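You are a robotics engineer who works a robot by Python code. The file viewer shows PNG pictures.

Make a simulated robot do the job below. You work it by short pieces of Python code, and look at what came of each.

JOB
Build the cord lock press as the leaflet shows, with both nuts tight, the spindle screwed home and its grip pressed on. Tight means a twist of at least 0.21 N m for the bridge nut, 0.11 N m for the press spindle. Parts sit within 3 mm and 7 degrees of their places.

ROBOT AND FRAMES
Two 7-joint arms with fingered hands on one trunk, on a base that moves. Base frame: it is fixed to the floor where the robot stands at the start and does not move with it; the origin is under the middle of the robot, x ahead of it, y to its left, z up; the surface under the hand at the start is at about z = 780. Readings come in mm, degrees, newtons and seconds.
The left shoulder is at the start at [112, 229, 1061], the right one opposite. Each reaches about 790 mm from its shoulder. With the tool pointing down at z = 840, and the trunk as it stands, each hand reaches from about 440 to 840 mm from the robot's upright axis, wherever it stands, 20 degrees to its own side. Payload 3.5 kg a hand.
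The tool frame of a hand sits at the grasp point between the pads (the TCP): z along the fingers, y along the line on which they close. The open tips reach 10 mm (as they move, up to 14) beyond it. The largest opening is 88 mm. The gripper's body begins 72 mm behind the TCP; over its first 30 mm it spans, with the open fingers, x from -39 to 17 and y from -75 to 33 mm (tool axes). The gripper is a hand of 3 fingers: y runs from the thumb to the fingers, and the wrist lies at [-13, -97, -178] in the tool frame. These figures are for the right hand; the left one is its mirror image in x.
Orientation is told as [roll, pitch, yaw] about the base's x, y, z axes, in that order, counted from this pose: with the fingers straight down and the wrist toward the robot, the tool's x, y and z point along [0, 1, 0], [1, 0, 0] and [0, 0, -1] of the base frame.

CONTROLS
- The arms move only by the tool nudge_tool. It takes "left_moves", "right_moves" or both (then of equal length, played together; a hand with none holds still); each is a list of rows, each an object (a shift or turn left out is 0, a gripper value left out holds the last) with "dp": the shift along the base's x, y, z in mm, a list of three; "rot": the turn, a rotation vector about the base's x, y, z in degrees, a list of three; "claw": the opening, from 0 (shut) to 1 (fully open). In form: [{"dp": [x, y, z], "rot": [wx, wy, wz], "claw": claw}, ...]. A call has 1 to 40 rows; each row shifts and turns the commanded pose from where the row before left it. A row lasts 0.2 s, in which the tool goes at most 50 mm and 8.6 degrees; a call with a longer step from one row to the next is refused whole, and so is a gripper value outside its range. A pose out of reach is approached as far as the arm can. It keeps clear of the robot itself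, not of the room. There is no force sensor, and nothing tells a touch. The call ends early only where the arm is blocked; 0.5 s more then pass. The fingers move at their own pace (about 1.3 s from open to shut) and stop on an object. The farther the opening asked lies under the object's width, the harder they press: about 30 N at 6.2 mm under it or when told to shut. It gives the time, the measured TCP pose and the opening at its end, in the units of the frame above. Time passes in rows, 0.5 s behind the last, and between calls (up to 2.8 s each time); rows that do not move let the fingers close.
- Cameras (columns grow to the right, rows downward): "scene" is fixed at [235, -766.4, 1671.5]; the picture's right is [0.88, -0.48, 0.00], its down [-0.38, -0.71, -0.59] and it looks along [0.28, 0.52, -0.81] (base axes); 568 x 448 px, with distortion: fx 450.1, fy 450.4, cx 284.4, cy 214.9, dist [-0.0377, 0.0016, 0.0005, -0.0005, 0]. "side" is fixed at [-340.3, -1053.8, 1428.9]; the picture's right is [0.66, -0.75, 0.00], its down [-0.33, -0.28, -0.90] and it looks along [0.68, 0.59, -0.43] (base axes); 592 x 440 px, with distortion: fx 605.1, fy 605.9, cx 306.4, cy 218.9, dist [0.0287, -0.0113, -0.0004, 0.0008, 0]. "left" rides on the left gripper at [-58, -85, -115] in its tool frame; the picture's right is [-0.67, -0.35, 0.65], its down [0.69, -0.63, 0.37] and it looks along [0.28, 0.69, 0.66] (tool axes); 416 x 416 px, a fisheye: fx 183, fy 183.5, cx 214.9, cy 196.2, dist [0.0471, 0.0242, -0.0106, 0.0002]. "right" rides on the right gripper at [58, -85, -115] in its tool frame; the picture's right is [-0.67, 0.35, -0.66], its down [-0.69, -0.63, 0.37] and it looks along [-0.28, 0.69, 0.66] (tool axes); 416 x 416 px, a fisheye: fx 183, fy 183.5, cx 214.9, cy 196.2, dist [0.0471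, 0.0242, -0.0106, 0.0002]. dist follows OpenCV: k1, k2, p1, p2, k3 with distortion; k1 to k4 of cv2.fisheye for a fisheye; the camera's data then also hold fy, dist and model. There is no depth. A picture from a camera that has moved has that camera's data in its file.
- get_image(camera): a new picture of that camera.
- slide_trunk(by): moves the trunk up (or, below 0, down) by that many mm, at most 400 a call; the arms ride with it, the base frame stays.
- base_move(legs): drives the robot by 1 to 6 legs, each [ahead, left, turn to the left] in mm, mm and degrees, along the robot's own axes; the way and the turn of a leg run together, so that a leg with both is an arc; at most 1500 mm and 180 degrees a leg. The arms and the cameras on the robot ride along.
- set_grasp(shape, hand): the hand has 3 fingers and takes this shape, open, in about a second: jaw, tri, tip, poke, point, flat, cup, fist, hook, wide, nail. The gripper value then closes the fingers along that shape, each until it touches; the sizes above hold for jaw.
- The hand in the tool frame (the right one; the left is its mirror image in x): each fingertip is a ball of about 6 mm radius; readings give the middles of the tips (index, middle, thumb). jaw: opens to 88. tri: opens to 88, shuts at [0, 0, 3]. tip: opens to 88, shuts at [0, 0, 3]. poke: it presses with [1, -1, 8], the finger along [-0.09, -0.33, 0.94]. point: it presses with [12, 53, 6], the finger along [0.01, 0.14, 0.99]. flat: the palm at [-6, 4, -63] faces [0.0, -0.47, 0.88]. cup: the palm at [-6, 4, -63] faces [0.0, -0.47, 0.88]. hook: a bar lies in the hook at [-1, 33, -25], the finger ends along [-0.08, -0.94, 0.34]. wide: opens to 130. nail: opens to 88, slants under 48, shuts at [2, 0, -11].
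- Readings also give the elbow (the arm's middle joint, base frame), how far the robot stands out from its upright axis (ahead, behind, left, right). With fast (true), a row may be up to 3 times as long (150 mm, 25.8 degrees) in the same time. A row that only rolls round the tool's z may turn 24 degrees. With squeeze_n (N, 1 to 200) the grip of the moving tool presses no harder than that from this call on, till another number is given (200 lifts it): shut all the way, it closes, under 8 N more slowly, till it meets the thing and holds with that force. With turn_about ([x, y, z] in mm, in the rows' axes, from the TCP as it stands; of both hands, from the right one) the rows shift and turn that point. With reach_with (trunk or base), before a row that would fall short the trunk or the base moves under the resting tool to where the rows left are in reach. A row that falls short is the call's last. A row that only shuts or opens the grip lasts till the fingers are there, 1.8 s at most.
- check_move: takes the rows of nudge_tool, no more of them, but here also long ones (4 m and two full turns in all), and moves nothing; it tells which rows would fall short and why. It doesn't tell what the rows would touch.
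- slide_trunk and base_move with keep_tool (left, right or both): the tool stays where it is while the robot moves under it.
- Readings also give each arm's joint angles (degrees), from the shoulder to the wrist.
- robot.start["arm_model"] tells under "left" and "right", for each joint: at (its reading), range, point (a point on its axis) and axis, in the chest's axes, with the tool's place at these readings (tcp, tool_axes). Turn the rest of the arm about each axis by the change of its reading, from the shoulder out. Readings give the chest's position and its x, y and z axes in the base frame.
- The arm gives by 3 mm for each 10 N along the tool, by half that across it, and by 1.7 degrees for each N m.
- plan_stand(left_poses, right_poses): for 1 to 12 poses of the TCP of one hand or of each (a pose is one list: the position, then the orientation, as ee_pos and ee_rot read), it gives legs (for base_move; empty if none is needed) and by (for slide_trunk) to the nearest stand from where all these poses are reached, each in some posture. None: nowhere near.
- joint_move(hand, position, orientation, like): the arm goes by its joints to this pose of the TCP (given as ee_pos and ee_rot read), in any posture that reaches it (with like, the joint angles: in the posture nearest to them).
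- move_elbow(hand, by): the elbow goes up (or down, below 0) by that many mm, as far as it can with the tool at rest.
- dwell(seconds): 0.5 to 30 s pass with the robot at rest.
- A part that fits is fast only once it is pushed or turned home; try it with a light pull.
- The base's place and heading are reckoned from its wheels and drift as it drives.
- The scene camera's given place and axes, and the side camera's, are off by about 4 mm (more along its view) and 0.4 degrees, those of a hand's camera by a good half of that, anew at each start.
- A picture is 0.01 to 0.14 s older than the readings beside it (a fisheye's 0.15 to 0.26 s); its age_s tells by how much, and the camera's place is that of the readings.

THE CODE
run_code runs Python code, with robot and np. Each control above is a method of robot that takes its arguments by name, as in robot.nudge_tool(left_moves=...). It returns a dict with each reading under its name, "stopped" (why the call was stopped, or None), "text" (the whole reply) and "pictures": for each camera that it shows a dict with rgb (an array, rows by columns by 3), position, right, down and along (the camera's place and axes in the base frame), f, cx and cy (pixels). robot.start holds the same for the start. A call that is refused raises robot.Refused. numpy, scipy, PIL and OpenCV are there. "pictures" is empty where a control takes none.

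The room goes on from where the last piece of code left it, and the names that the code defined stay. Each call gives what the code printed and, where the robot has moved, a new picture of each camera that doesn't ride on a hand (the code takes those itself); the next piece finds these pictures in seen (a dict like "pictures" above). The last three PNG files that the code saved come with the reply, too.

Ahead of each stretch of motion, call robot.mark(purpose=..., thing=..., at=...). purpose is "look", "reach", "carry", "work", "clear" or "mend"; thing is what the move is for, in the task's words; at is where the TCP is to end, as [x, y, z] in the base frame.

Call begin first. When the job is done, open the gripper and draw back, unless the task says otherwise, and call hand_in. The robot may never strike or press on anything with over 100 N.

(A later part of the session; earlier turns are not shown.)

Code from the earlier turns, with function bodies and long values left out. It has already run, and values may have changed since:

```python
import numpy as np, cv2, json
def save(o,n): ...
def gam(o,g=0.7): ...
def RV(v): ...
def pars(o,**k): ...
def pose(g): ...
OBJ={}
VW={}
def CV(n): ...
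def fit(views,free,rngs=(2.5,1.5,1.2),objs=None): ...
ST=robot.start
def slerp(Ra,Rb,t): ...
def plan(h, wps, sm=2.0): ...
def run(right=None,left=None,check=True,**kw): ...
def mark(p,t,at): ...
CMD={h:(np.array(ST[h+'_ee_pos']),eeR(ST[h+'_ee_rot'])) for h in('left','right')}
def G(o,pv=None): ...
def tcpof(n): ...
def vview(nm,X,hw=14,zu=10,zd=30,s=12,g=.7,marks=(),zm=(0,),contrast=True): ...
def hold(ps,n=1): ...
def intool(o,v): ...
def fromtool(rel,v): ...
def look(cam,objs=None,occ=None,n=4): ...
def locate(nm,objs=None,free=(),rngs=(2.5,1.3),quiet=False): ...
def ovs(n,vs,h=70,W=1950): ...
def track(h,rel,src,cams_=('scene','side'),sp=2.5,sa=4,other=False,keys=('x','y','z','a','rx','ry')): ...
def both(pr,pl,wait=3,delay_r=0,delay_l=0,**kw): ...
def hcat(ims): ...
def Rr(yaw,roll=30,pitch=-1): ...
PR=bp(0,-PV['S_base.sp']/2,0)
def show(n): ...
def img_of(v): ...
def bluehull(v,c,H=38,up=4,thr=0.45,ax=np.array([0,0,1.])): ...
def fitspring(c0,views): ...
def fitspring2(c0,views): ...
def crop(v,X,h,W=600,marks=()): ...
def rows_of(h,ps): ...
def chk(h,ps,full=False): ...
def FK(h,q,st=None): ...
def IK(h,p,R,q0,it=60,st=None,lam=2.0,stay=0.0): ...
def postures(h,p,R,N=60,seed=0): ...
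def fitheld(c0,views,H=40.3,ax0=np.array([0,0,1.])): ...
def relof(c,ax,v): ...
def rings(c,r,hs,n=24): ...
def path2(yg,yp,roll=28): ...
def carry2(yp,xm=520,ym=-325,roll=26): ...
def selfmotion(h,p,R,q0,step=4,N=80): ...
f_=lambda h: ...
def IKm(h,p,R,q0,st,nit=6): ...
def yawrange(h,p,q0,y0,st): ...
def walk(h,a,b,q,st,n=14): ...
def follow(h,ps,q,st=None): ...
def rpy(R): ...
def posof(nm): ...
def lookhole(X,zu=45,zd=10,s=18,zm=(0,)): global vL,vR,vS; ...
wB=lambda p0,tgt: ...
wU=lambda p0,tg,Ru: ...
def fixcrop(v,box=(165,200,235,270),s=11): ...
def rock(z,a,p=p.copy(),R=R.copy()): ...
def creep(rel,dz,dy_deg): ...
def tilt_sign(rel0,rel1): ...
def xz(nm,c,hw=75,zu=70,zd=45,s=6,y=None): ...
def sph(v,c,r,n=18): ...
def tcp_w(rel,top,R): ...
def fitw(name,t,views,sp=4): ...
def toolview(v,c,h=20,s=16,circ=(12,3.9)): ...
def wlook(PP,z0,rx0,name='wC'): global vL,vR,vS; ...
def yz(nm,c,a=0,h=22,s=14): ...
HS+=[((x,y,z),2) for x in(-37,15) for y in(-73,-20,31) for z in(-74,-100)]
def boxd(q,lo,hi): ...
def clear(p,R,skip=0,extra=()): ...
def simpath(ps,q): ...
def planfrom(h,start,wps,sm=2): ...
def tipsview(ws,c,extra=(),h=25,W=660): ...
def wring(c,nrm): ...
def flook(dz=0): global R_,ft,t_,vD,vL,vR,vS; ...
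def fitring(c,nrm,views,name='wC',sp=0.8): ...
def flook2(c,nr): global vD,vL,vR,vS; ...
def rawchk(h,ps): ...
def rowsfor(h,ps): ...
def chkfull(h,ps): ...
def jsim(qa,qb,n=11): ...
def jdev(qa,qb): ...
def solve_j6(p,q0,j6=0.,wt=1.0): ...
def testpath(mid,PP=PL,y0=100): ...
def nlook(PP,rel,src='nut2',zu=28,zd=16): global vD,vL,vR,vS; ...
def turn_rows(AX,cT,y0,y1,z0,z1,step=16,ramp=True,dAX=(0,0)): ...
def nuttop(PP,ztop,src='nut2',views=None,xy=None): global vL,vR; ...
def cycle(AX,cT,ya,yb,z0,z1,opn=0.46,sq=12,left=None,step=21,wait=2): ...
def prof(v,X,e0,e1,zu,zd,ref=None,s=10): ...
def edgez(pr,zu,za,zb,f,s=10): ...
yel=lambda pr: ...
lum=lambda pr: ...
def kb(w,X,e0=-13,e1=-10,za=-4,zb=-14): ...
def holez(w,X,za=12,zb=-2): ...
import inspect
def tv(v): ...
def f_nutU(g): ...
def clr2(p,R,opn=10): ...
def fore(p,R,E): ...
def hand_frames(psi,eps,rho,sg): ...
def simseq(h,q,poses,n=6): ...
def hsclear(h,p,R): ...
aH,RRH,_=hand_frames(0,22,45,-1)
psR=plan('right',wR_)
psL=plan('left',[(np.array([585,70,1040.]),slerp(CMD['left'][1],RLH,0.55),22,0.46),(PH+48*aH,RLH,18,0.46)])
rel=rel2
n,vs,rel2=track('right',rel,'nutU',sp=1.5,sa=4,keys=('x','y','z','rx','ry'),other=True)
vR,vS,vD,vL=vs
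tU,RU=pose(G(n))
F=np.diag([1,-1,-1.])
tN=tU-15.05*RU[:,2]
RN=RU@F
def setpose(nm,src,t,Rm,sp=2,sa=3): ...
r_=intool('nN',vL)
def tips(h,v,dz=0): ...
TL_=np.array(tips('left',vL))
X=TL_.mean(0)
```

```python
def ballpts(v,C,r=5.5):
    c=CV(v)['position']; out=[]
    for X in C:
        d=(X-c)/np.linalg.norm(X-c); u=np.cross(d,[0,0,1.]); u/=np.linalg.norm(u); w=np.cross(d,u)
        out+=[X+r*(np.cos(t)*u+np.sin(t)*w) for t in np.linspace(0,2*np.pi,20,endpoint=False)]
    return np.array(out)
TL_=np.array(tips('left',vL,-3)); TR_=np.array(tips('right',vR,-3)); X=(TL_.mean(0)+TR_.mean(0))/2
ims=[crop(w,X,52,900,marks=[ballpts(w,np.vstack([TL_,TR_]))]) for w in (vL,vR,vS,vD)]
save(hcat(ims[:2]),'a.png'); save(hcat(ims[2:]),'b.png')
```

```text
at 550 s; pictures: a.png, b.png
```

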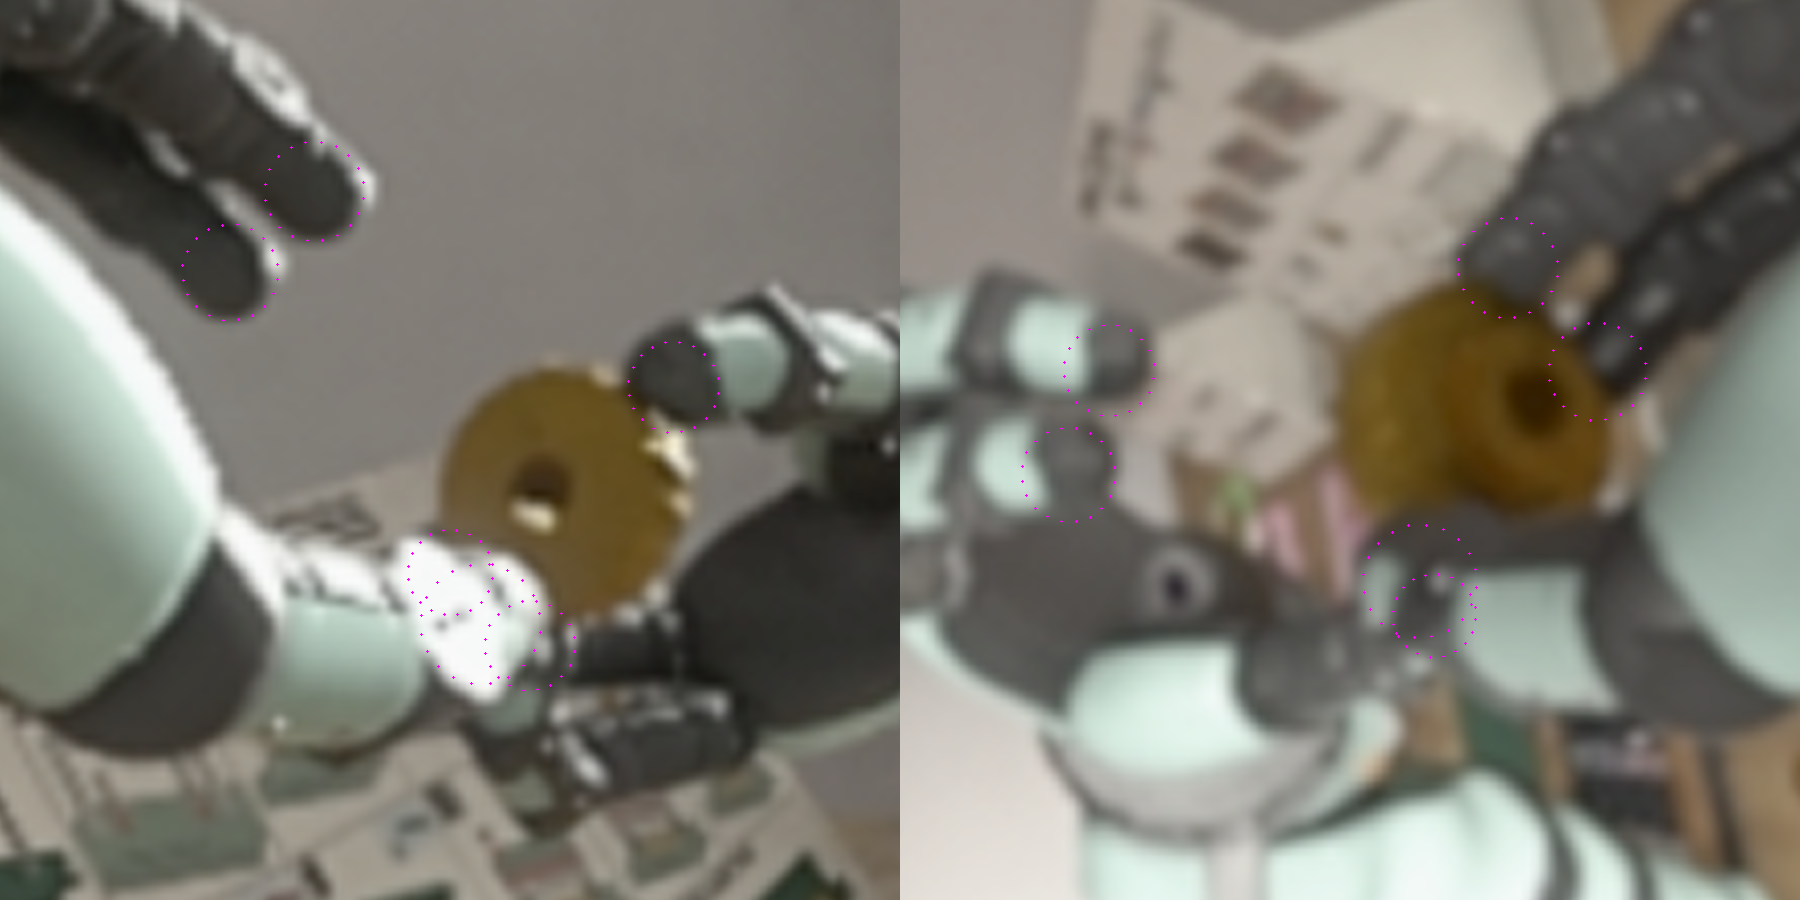

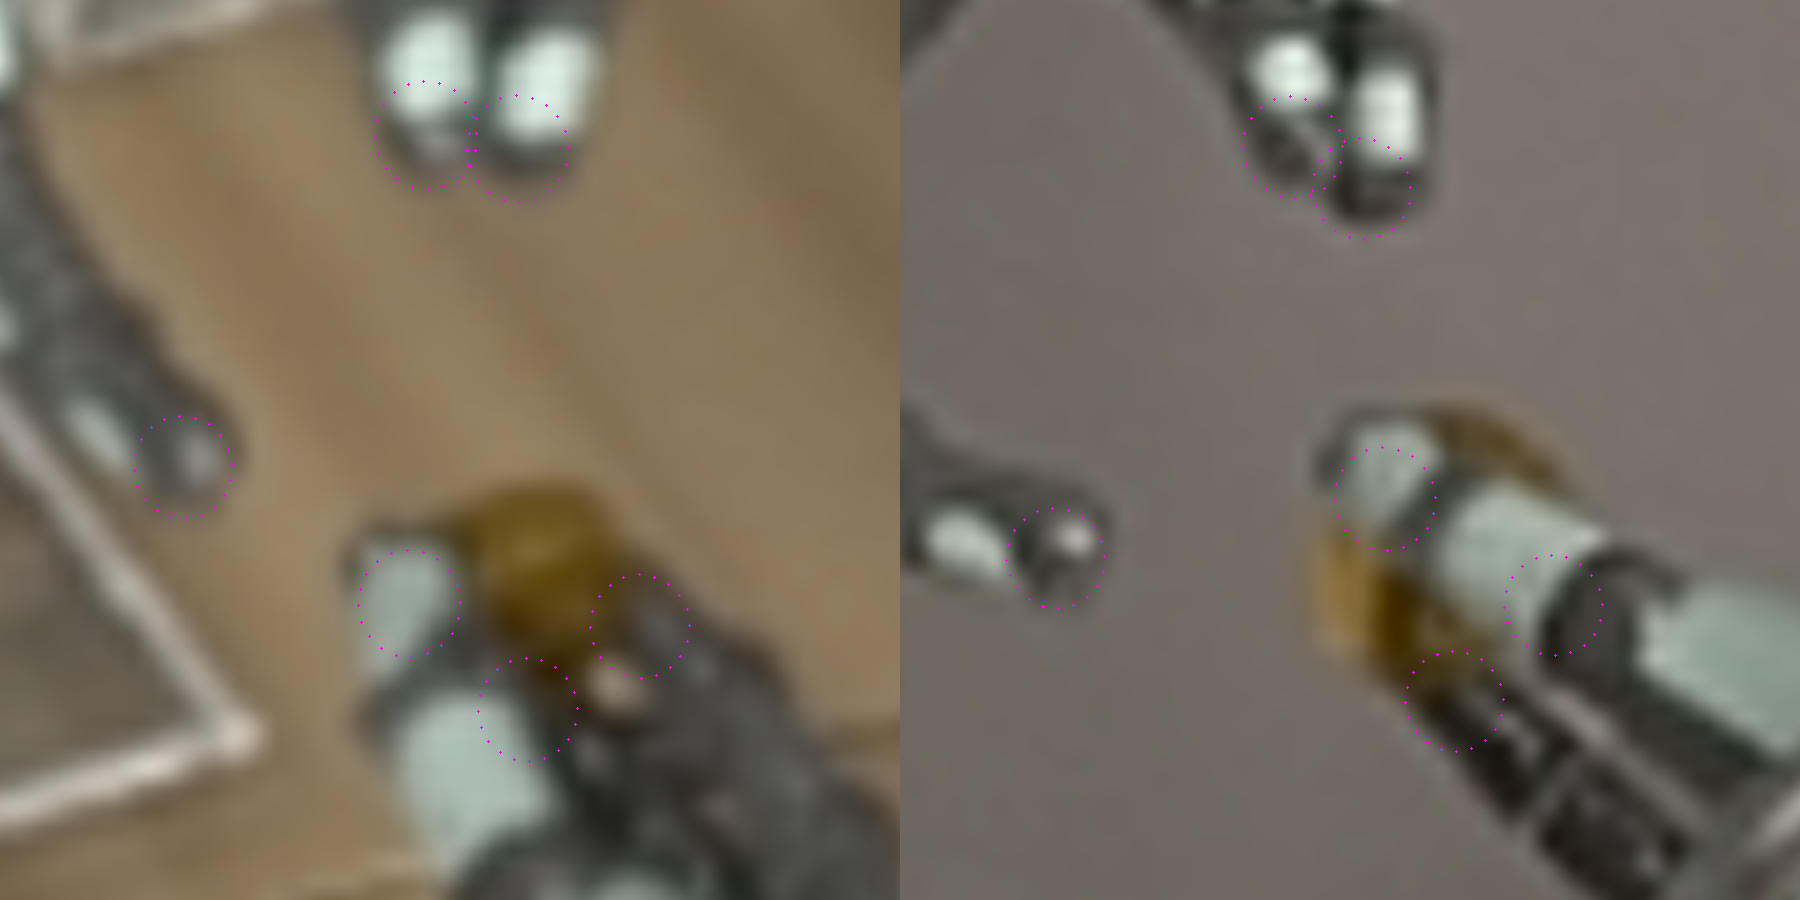

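```python
pl,Rl=tcpof(vL); print(Rl.T@(tN-pl),Rl.T@RN[:,2])
p,R=CMD['left']
R2=R@RV(np.array([-2.0,0,0])); print(R2.T@R@np.array([0.01,-0.05,-1]))
tgt=p+R@np.array([2.4,-0.1,37.4])-R2@np.array([0,-0.2,-4.8])
ps=plan('left',[(tgt-18*R2[:,2],R2,9),(tgt,R2,5)],1.0)
run(left=hold(ps,3))
n,vs,rel2=track('right',rel2,'nutU',sp=1.5,sa=4,keys=('x','y','z','rx','ry'),other=True)
vR,vS,vD,vL=vs
tU,RU=pose(G(n)); tN=tU-15.05*RU[:,2]; RN=RU@F
setpose('nN','nut2',tN,RN)
VW[vL]['objs']=[o for o in VW[vL]['objs'] if o!=n]+['nN']; VW[vL]['meas'].pop(n,None)
fit([vL],['nN'],(2.5,1.5,1.0),['nN']); r_=intool('nN',vL); pl,Rl=tcpof(vL); print('nut top in left tool',r_[0],r_[1][:,2],Rl.T@(tN-pl))
TL_=np.array(tips('left',vL,-3)); X=tN
ims=[crop(w,X,42,900,marks=[ballpts(w,TL_)]) for w in (vL,vR,vS,vD)]
save(hcat(ims[:2]),'a.png'); save(hcat(ims[2:]),'b.png')
```

```text
[ 3.11  0.01 37.75] [ 0.08 -0.   -1.  ]
[ 0.01 -0.02 -1.  ]
t 551.9 left [595.8, -44.5, 1083.2] [-56.2, -51.2, -26.5] err [-1.34 -0.31  2.06] [ 0.06  0.17 -0.08] w 40.1 [[-7.3, 25.8, 2.8], [6.9, 26.5, 3.2], [-0.4, -27.0, 3.7]]
{'right498': (10, 0.15)}
right498 res [-0.22  3.15  2.98  0.2  -0.17  0.26] true [ 592.82  -46.33 1081.76] off [-2.18  3.67  1.76] [ 0.    0.01 -0.  ]
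{'left501': (208, 0.19)}
left501 res [ 0.5  -2.8   1.42 -0.04 -0.17 -0.07] true [ 595.55  -46.4  1084.11] off [-1.59 -2.21  2.97] [ 0.02 -0.   -0.08]
{'right498': (49, 0.33), 'scene499': (31, 0.41), 'side500': (21, 0.39), 'left501': (12, 0.18)}
nutU_498 {'x': 594.48, 'y': -55.58, 'z': 1079.65, 'a': -3.39, 'rx': 111.12, 'ry': 7.08}
in tool [ 2.24  0.1  -9.37] [ -0.05  -0.71 -41.27] {'right498': 49, 'scene499': 31, 'side500': 21, 'left501': 12}
{'left501': (43, 0.22)}
nut top in left tool [-0.96 -2.23 -6.82] [-0.04  0.02 -1.  ] [-0.46 -1.18 -4.91]
at 552 s; pictures: scene, side, a.png, b.png
```

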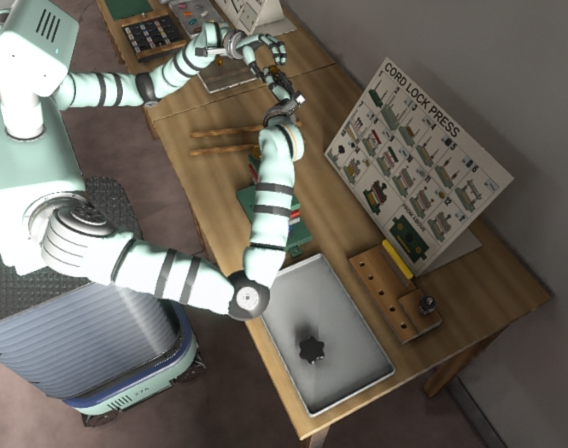

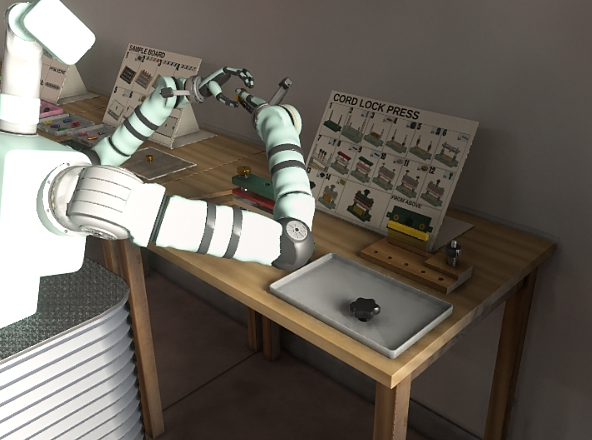

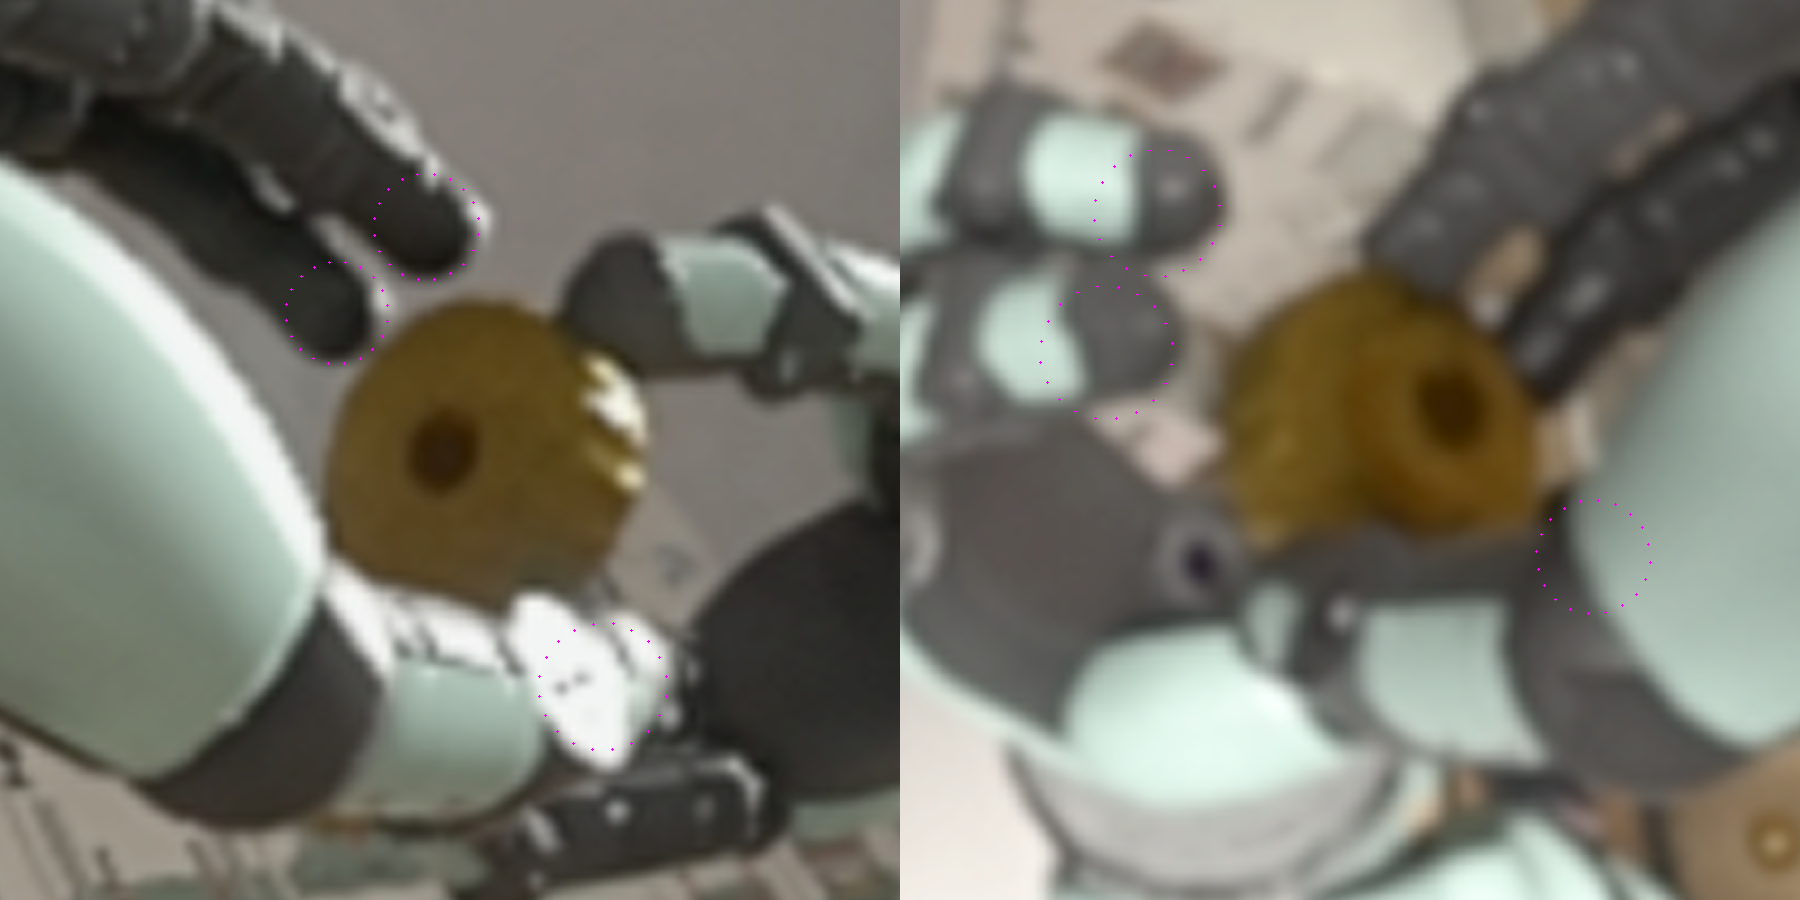

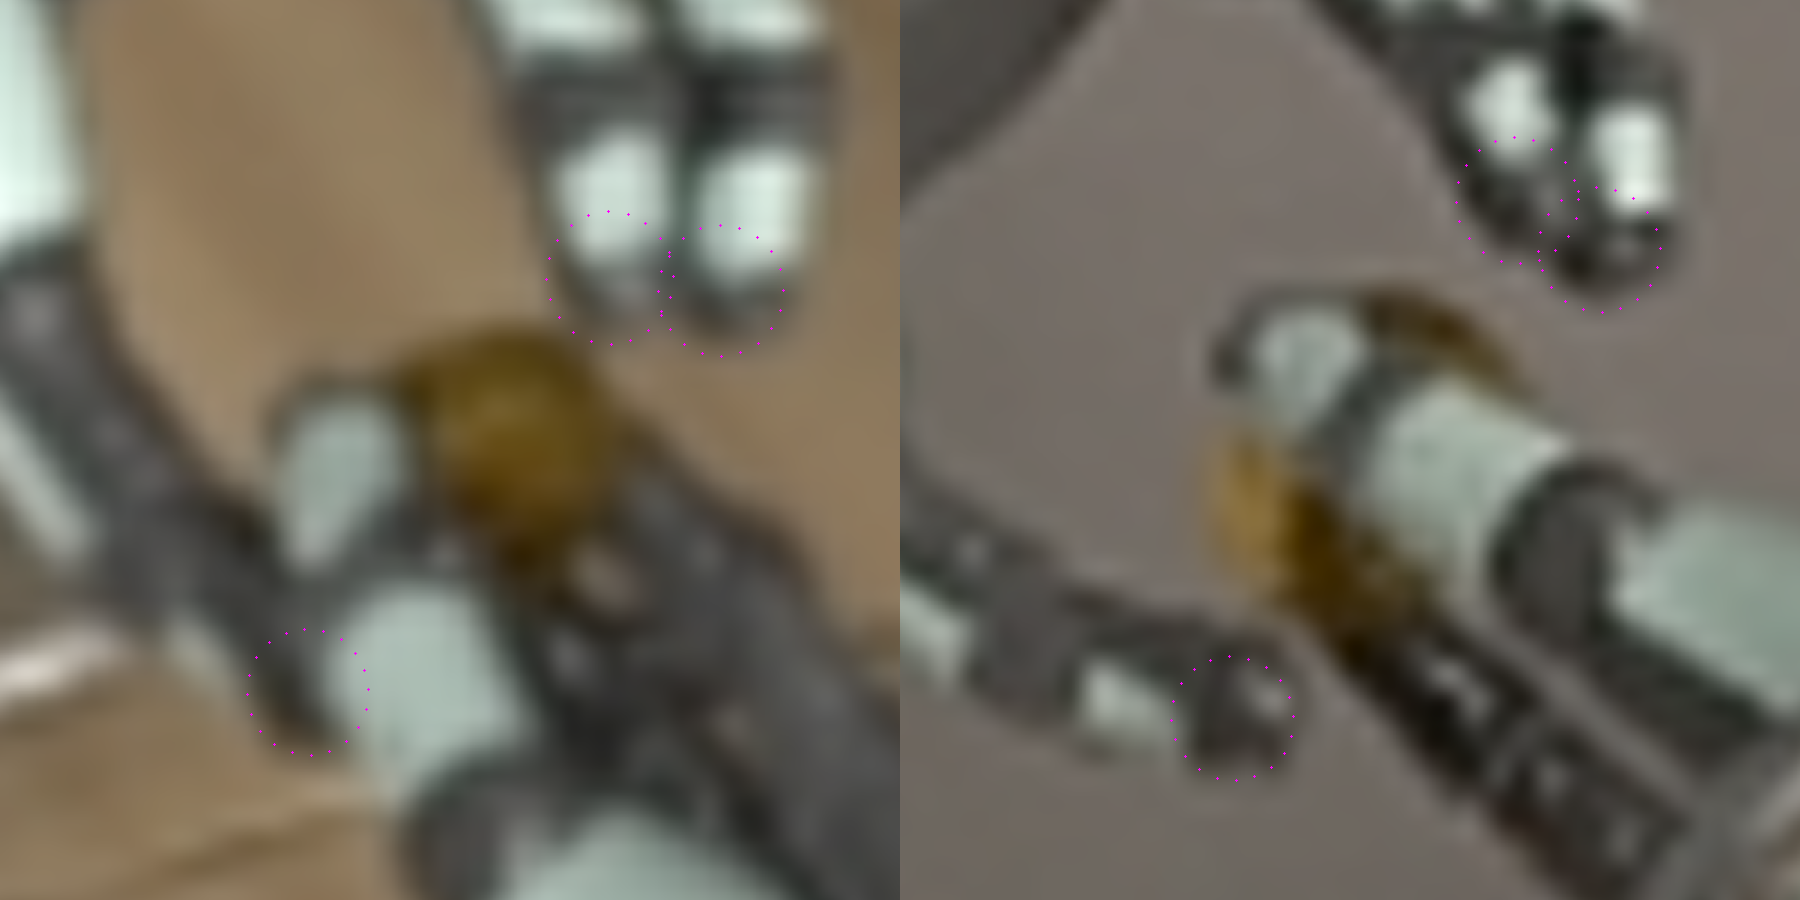

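```python
p,R=CMD['left']
p1=p+R@np.array([-0.3,-1.5,-0.5])
run(left=hold([[p1,R,None],[p1,R,0.0]],3),squeeze_n=11)
def hlook():
    global vR,vS,vD,vL,n,rel2,tN,RN
    n,vs,rel2=track('right',rel2,'nutU',sp=1.5,sa=4,keys=('x','y','z','rx','ry'),other=True)
    vR,vS,vD,vL=vs
    tU,RU=pose(G(n)); tN=tU-15.05*RU[:,2]; RN=RU@F
    setpose('nN','nut2',tN,RN)
    VW[vL]['objs']=[o for o in VW[vL]['objs'] if o!=n]+['nN']; VW[vL]['meas'].pop(n,None)
    fit([vL],['nN'],(2.5,1.5,1.0),['nN']); r_=intool('nN',vL); pl,Rl=tcpof(vL); print('nut top in left tool',r_[0],r_[1][:,2],Rl.T@(tN-pl))
    TL_=np.array(tips('left',vL,-3))
    ims=[crop(w,tN,42,900,marks=[ballpts(w,TL_)]) for w in (vL,vR,vS,vD)]
    save(hcat(ims[:2]),'a.png'); save(hcat(ims[2:]),'b.png')
hlook(); print(ST['right_grip_width'],ST['right_fingertips'])
```

```text
t 554.7 left [595.5, -42.1, 1082.4] [-56.2, -51.2, -26.5] err [-0.54  1.27  2.1 ] [ 0.06  0.17 -0.08] w 24.5 [[-7.3, 17.4, 3.2], [7.3, 17.2, 2.8], [-0.8, -19.5, 2.0]]
{'right502': (10, 0.11)}
right502 res [-0.05  2.64  2.86  0.16 -0.19  0.22] true [ 592.8   -46.18 1082.31] off [-2.2   3.82  2.31] [-0.03 -0.02 -0.04]
{'left505': (212, 0.24)}
left505 res [-0.28 -2.83  0.51 -0.05 -0.16 -0.03] true [ 594.72  -45.47 1083.44] off [-1.32 -2.1   3.14] [ 0.06  0.07 -0.08]
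{'right502': (38, 0.27), 'scene503': (29, 0.43), 'side504': (7, 0.39), 'left505': (11, 0.32)}
nutU_502 {'x': 593.84, 'y': -54.05, 'z': 1079.4, 'a': 1.54, 'rx': 112.53, 'ry': 0.58}
in tool [ 0.9   0.57 -8.39] [  1.85  -0.16 -43.97] {'right502': 38, 'scene503': 29, 'side504': 7, 'left505': 11}
{'left505': (30, 0.35)}
nut top in left tool [-0.94 -0.67 -6.  ] [-0.04  0.04 -1.  ] [-0.89 -0.88 -5.6 ]
25.2 [[6.8, 18.2, 2.8], [-7.8, 16.6, 3.0], [-1.4, -18.6, 1.5]]
at 555 s; pictures: scene, side, a.png, b.png
```

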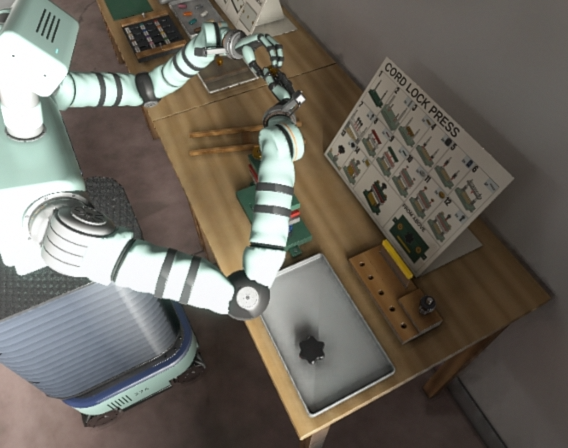

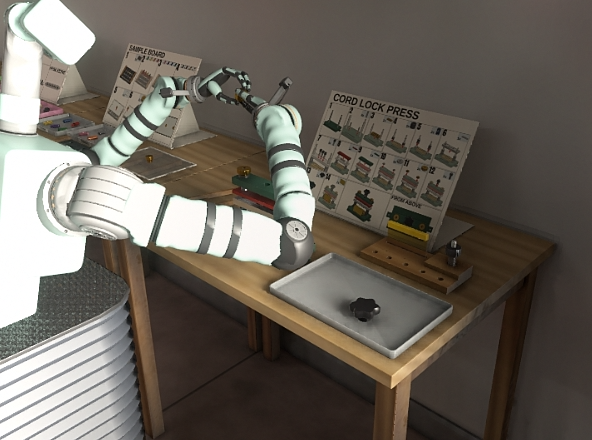

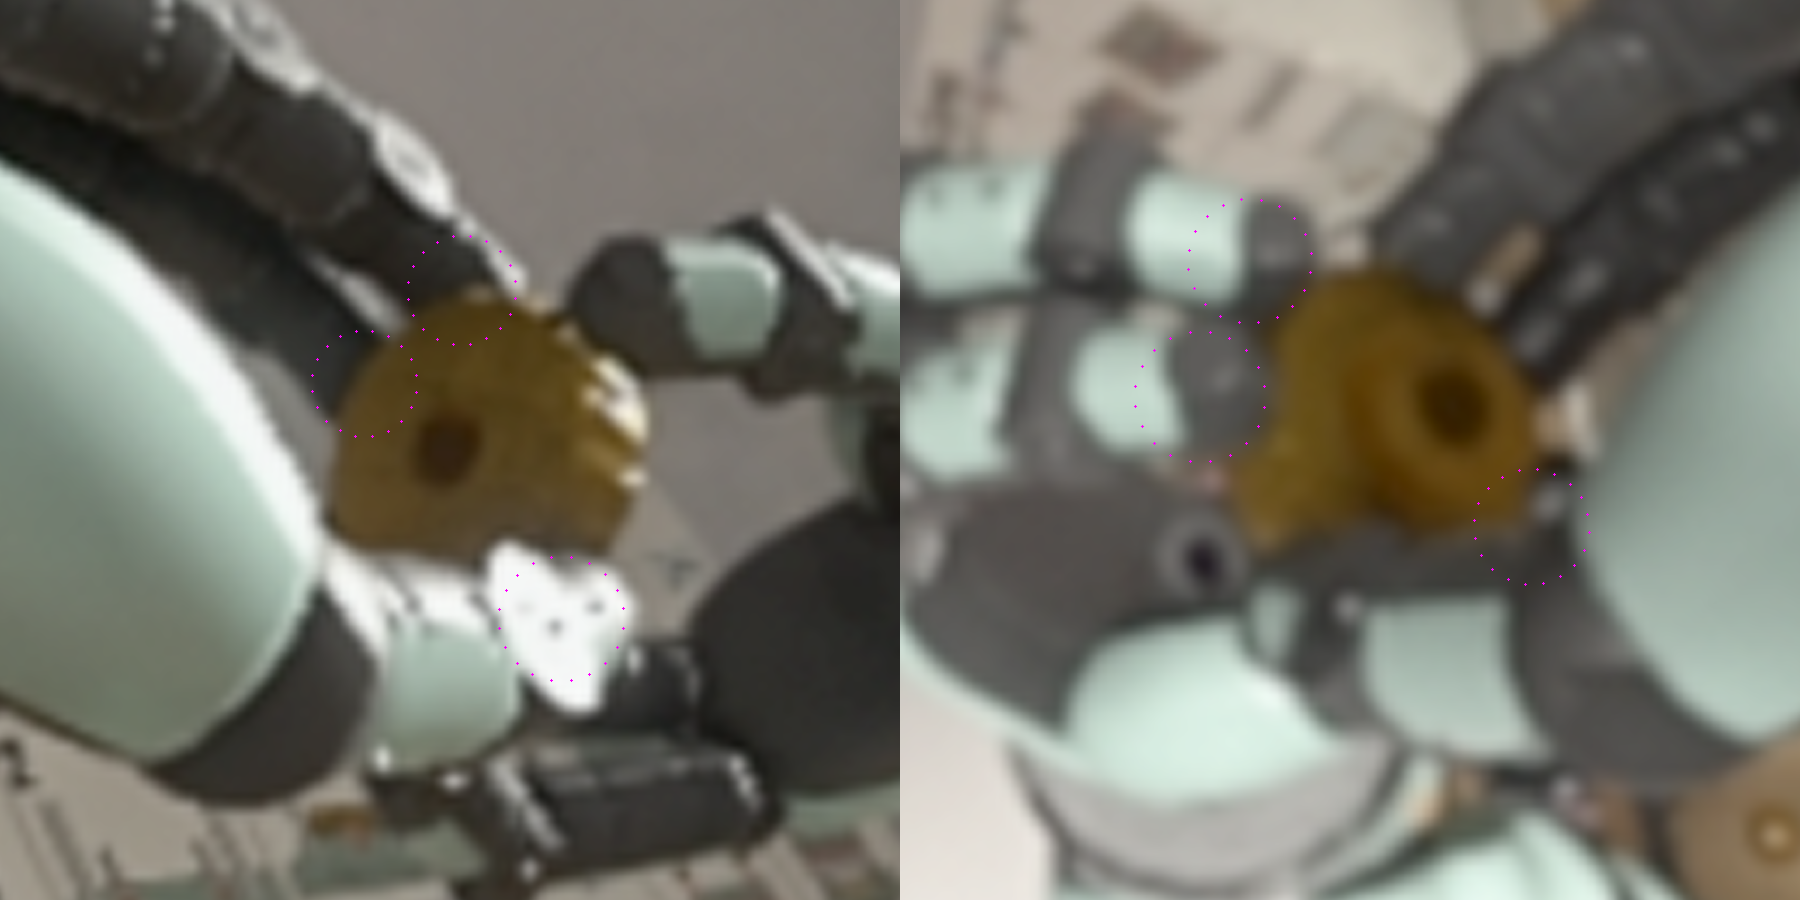

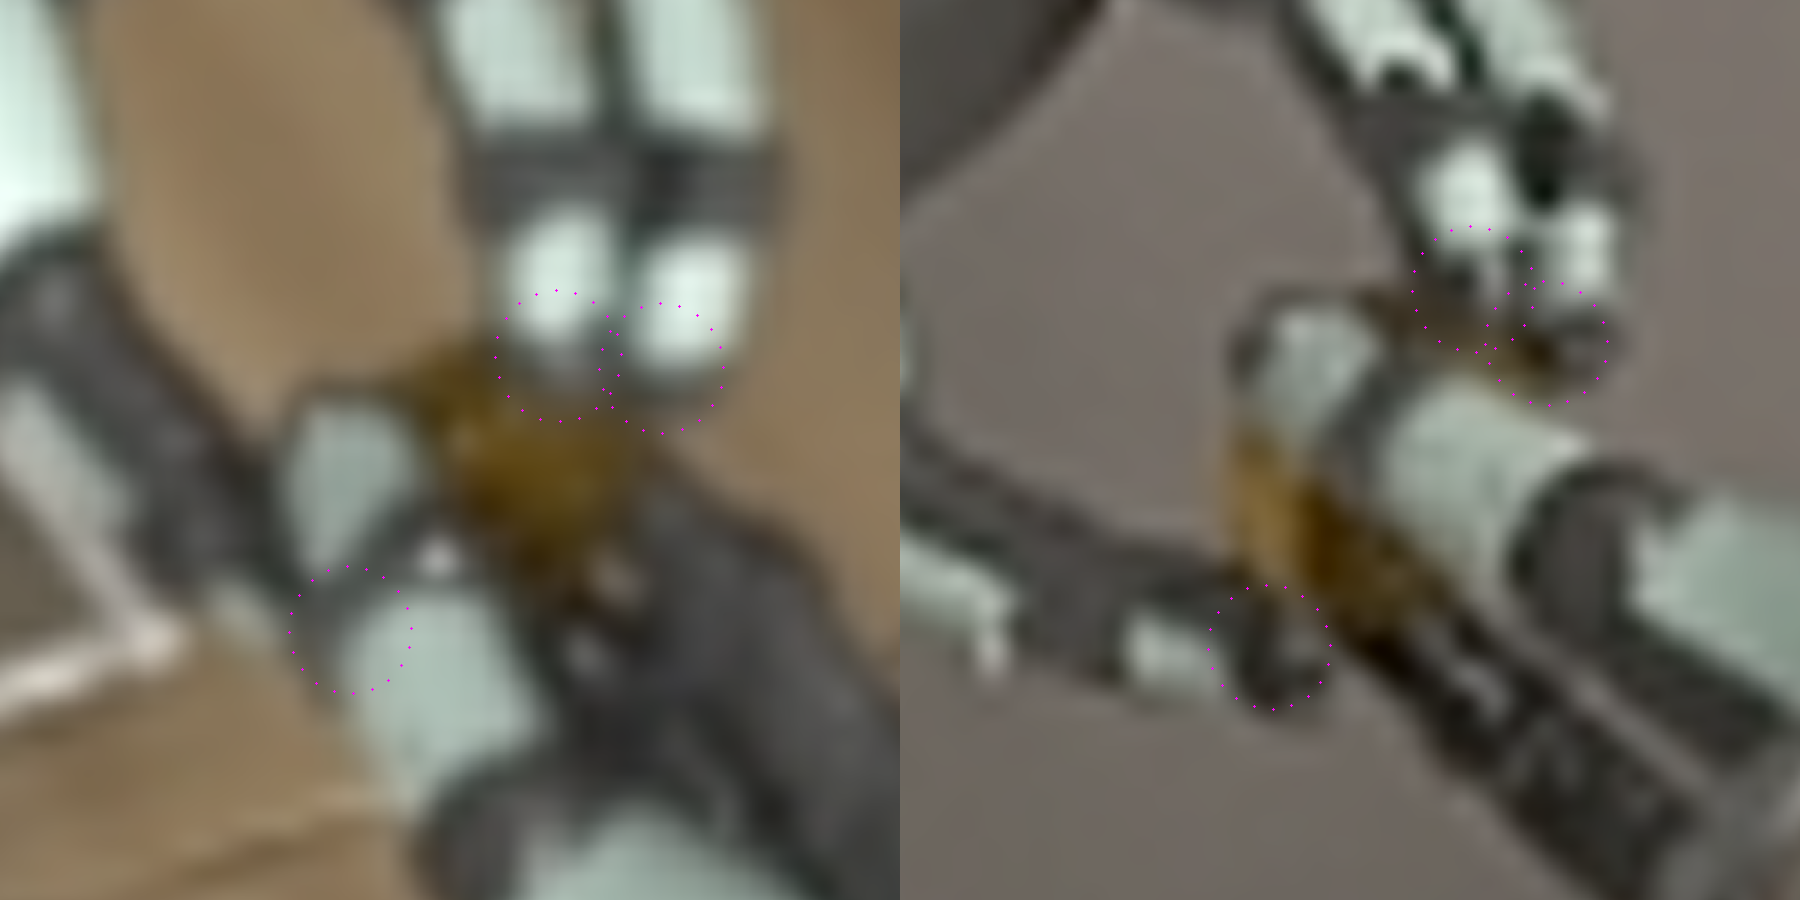

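```python
relL=(np.array([-0.9,-0.8,-5.8]),np.diag([1,-1,-1.]))
pR,RR_=CMD['right']; pL,RL_=CMD['left']
POR=np.array([495,-368,882.]); ROR=Rr(45,0,0)
psR=plan('right',[(pR-45*aH,RR_,14),(np.array([575,-225,1060.]),slerp(RR_,ROR,0.45),34),(np.array([520,-360,1000.]),slerp(RR_,ROR,0.9),34),(POR,ROR,26)])
RLp=Rr(-70,0,0); offL=np.array([-1.2,0.0,2.5])
hovL=PR+[0,0,143.2+10+15]-RLp@relL[0]-offL
psL=plan('left',[(pL+[-8,-10,2],slerp(RL_,RLp,0.1),8),(np.array([550,-170,1050.]),slerp(RL_,RLp,0.7),22),(hovL+[3,10,25],RLp,20),(hovL,RLp,9)])
dl=5
print(len(psR),len(psL))
def hs(h,p,R):
    return np.array([p+R@(np.array(c,float)*([-1,1,1] if h=='left' else [1,1,1])) for c,_ in HS]),np.array([r for _,r in HS])
A=hold(psR,max(0,len(psL)+dl-len(psR))); Bq=[[pL,RL_,None]]*dl+psL; Bq=hold(Bq,len(A)-len(Bq))
sp_=simpath(A,np.array(ST['right_joint angles']))
for i,((a,b,_),(c,d,_),s) in enumerate(zip(A,Bq,sp_)):
    X1,r1=hs('right',a,b); X2,r2=hs('left',c,d)
    dm=(np.linalg.norm(X1[:,None]-X2[None],axis=2)-r1[:,None]-r2[None]).min()
    if i%2==0: print(i,np.round(a),np.round(c),round(dm),round(hsclear('right',a,b)),fore(a,b,s[2][3]),round(hsclear('left',c,d)),np.round(s[0]))
print(chkfull('right',psR)); print(chkfull('left',psL))
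```

```text
26 18
0 [ 595.  -54. 1079.] [ 596.  -43. 1080.] 2 67 94.2 144 [ 64.  52. -22. 105. 107. -45. 130.]
2 [ 595.  -76. 1070.] [ 596.  -43. 1080.] 25 60 93.4 144 [ 60.  53. -19. 105. 112. -46. 126.]
4 [ 593. -104. 1063.] [ 596.  -43. 1080.] 53 61 104.6 144 [ 58.  54. -15. 102. 122. -54. 115.]
6 [ 588. -138. 1062.] [ 591.  -50. 1081.] 78 78 137.1 141 [ 60.  56. -11.  95. 133. -69. 102.]
8 [ 583. -171. 1061.] [ 579.  -80. 1075.] 78 99 168.1 124 [ 63.  59. -10.  89. 140. -83.  92.]
10 [ 578. -204. 1060.] [ 566. -120. 1064.] 69 113 194.5 108 [ 67.  61. -10.  83. 145. -96.  82.]
12 [ 570. -237. 1054.] [ 553. -160. 1052.] 58 105 216.0 96 [  70.   64.  -10.   79.  148. -107.   74.]
14 [ 556. -271. 1040.] [ 541. -193. 1033.] 48 88 234.0 78 [  68.   67.   -8.   80.  148. -114.   64.]
16 [ 543. -304. 1025.] [ 530. -223. 1011.] 39 73 250.3 56 [  65.   69.   -4.   83.  147. -120.   54.]
18 [ 529. -338. 1010.] [ 519. -249.  989.] 23 74 264.4 34 [  59.   71.    2.   88.  144. -123.   44.]
20 [ 516. -360.  982.] [ 516. -259.  972.] 16 73 264.1 17 [  50.   69.   10.   95.  138. -125.   35.]
22 [ 506. -365.  932.] [ 515. -262.  964.] 18 51 240.6 9 [  41.   63.   17.  103.  130. -124.   29.]
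24 [ 496. -368.  889.] [ 515. -262.  964.] 33 35 218.8 9 [  34.   56.   21.  108.  123. -124.   22.]
every row is in reach
right fingertips at the last pose, as now bent (base frame): [[501.0, -350.0, 877.0], [511.0, -361.0, 877.0], [480.0, -381.0, 878.0]]
left hand would fall short: row 8, 9, 10, 11, 12, 13, 14, 15, 16, 17 (row 8: the arm would meet the other arm; short by 3.0 mm and 1.0 degrees; the last pose is in reach with the trunk moved by 100.0 mm; with reach_with the robot looks for a place from which the rows are in reach)
left fingertips at the last pose, as now bent (base frame): [[513.0, -280.0, 962.0], [527.0, -275.0, 962.0], [507.0, -243.0, 963.0]]
at 555 s; pictures: scene, side
```

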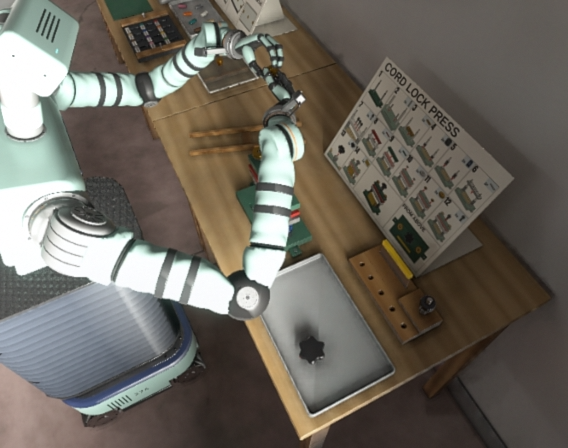

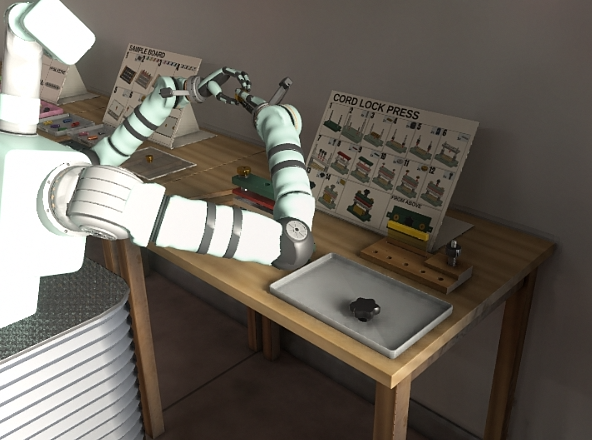

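```python
pR,RR_=CMD['right']
run(right=hold([[pR,RR_,0.46]],1))
print(ST['left_grip_width'],ST['left_fingertips'])
n,vs,relL=track('left',relL,'nut2',sp=1.5,sa=3,keys=('x','y','z','rx','ry'),other=False) if False else (None,None,relL)
vL=look('left'); locate(vL,quiet=True); t_,R_=fromtool(relL,vL); setpose('nN','nut2',t_,R_); VW[vL]['objs']=VW[vL]['objs']+['nN']
fit([vL],['nN'],(2.5,1.5,1.0),['nN']); r_=intool('nN',vL); print('nut top in left tool',r_[0],r_[1][:,2])
vR=look('right')
save(hcat([crop(w,t_,42,700) for w in (vL,vR)]),'a.png')
POR=np.array([492,-380,882.])
psR=plan('right',[(pR-45*aH,RR_,14),(np.array([575,-225,1060.]),slerp(RR_,ROR,0.45),36),(np.array([518,-372,1000.]),slerp(RR_,ROR,0.9),36),(POR,ROR,28)])
dl=10; Bq=[[pL,RL_,None]]*dl+psL; nn=max(len(Bq),len(psR)); Bq=hold(Bq,nn-len(Bq)); A=hold(psR,nn-len(psR))
print(nn,robot.check_move(right_moves=rows_of('right',A),left_moves=rows_of('left',Bq))['text'])
```

```text
t 556.2 right [592.0, -48.9, 1078.7] [119.6, 41.2, 20.2] err [-3.   1.1 -1.3] [-0.18  0.18 -0.24] w 39.2 [[6.2, 26.0, 2.8], [-6.6, 26.3, 3.0], [0.5, -27.1, 2.9]]
24.4 [[-7.3, 17.4, 3.2], [6.3, 15.3, 3.0], [-0.8, -19.5, 2.0]]
true [ 594.54  -45.05 1084.3 ] off [-1.5  -1.68  4.  ] [ 0.04  0.01 -0.1 ]
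{'left506': (36, 0.29)}
nut top in left tool [-2.22 -1.64 -7.54] [ 0.02  0.02 -1.  ]
28 every row is in reach
left fingertips at the last pose, as now bent (base frame): [[513.0, -280.0, 962.0], [526.0, -274.0, 962.0], [507.0, -243.0, 963.0]]
right fingertips at the last pose, as now bent (base frame): [[503.0, -355.0, 877.0], [513.0, -365.0, 877.0], [470.0, -398.0, 877.0]]
at 556 s; pictures: scene, side, a.png
```

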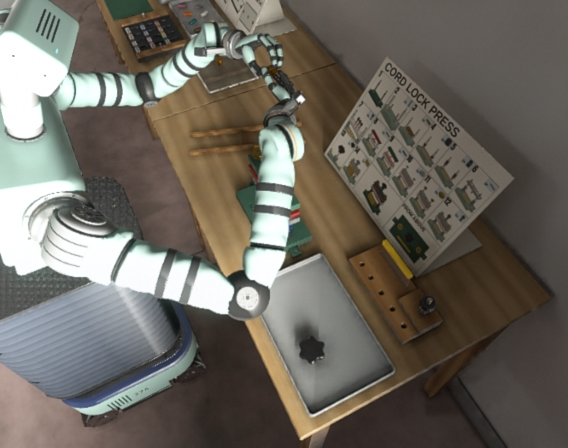

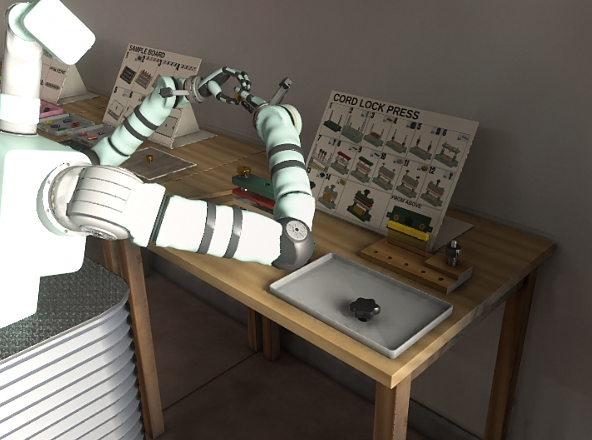

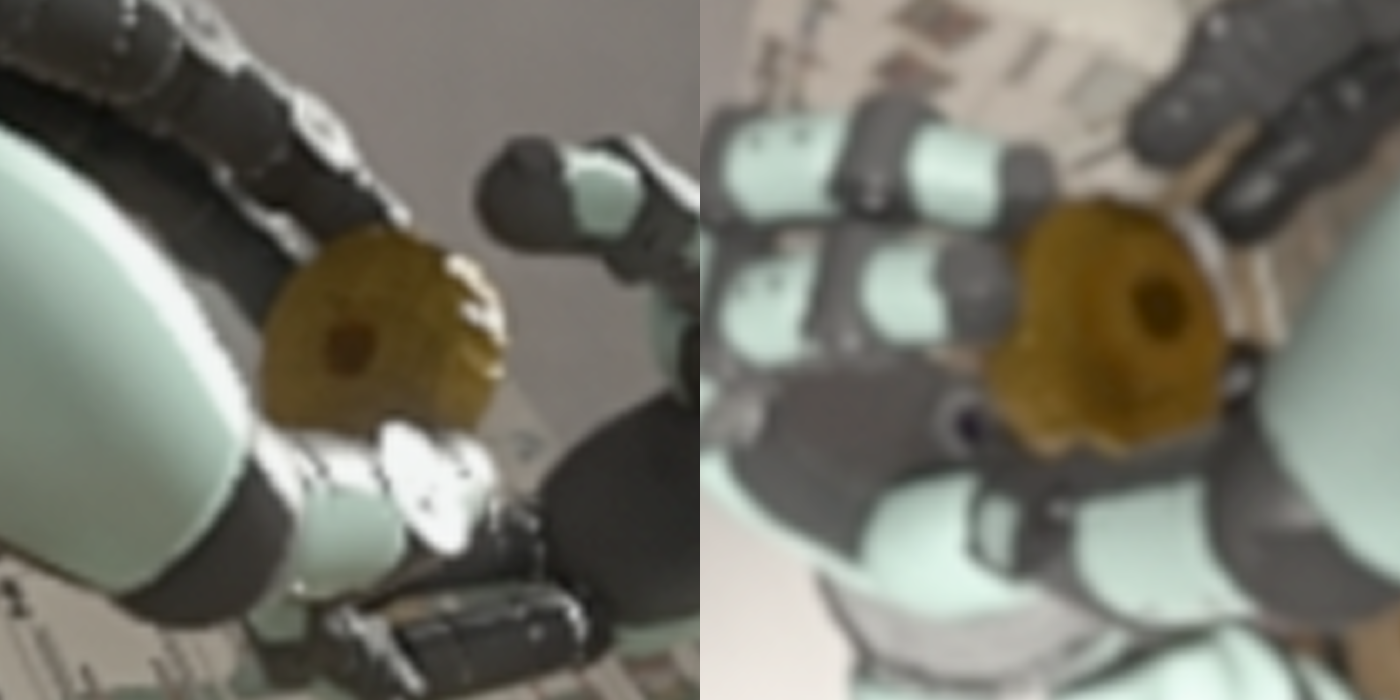

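```python
mark('carry','right bridge nut',list(hovL-[0,0,17]))
run(right=hold(A,3),left=hold(Bq,3))
print(ST['right_joint angles'],ST['left_joint angles'])
def f_nutF(g):
    return [('cyl',0,0,g['r'],-g['H'],0,dict(bot=1,ns=3,nc=28)),('cyl',0,0,g['rc'],-g['Ht'],-g['H'],dict(bot=1,ns=3,nc=20)),('hole',0,0,g['ri'],0,dict(nc=14))]
pars('S_nutF',r=(14.97,0.05),H=(9.1,0.1),Ht=(15.05,0.1),rc=(8.75,0.1),ri=(3.92,0.05))
OBJ['nutX']=(f_nutF,'S_nutF')
def llook(rel,zu=30,zd=18):
    global vR,vL,vS,vD,n
    n,vs,rel=track('left',rel,'nutX',sp=1.5,sa=4,keys=('x','y','z','rx','ry'),other=True)
    vL,vS,vD,vR=vs; t,Rm=pose(G(n)); X=PR+[0,0,143.2]; print('top',t-X,'bottom',t-15*Rm[:,2]-X)
    save(gam(ovs(n,vs,28),.7),'a.png')
    save(hcat([vview(w,X,hw=20,zu=zu,zd=zd,s=12,marks=(-4,4)) for w in (vL,vR,vS,vD)]),'b.png')
    return rel
relL=(relL[0],RLp.T@np.eye(3))
relL=llook(relL)
```

```text
t 563.3 right [489.8, -378.9, 881.3] [0.4, 0.0, 44.7] err [-2.2  1.1 -0.7] [ 0.28  0.28 -0.3 ] w 39.5 [[6.2, 26.0, 2.8], [-6.6, 26.3, 3.0], [0.5, -27.1, 2.9]]
t 563.3 left [514.0, -262.2, 965.3] [0.0, 0.0, -69.8] err [-1.2   0.07  1.52] [0.  0.  0.2] w 23.6 [[-7.3, 17.4, 3.2], [7.8, 15.8, 3.3], [0.0, -18.7, 1.8]]
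[31.9, 54.8, 23.9, 109.0, 123.7, -125.6, 21.6] [114.2, 1.3, -52.4, 53.5, 100.2, -82.9, 28.5]
{'left508': (141, 0.2)}
left508 res [ 1.12  0.26 -1.72  0.17 -0.21  0.07] true [ 515.3  -261.86  963.79] off [0.1  0.41 0.01] [ 0.1  -0.11  0.24]
{'right511': (239, 0.18)}
right511 res [-0.25 -0.45 -0.58 -0.01 -0.19 -0.12] true [ 490.02 -379.35  880.06] off [-1.98  0.65 -1.94] [ 0.36  0.01 -0.42]
{'left508': (36, 0.29), 'scene509': (37, 0.36), 'side510': (10, 0.21), 'right511': (36, 0.48)}
nutX_508 {'x': 512.92, 'y': -261.36, 'z': 971.07, 'a': 0.24, 'rx': 3.23, 'ry': 1.55}
in tool [-2.04 -1.29 -7.29] [  3.36   1.72 -69.97] {'left508': 36, 'scene509': 37, 'side510': 10, 'right511': 36}
top [ 0.04  0.46 23.99] bottom [-0.37  1.31  9.02]
at 563 s; pictures: scene, side, a.png, b.png
```

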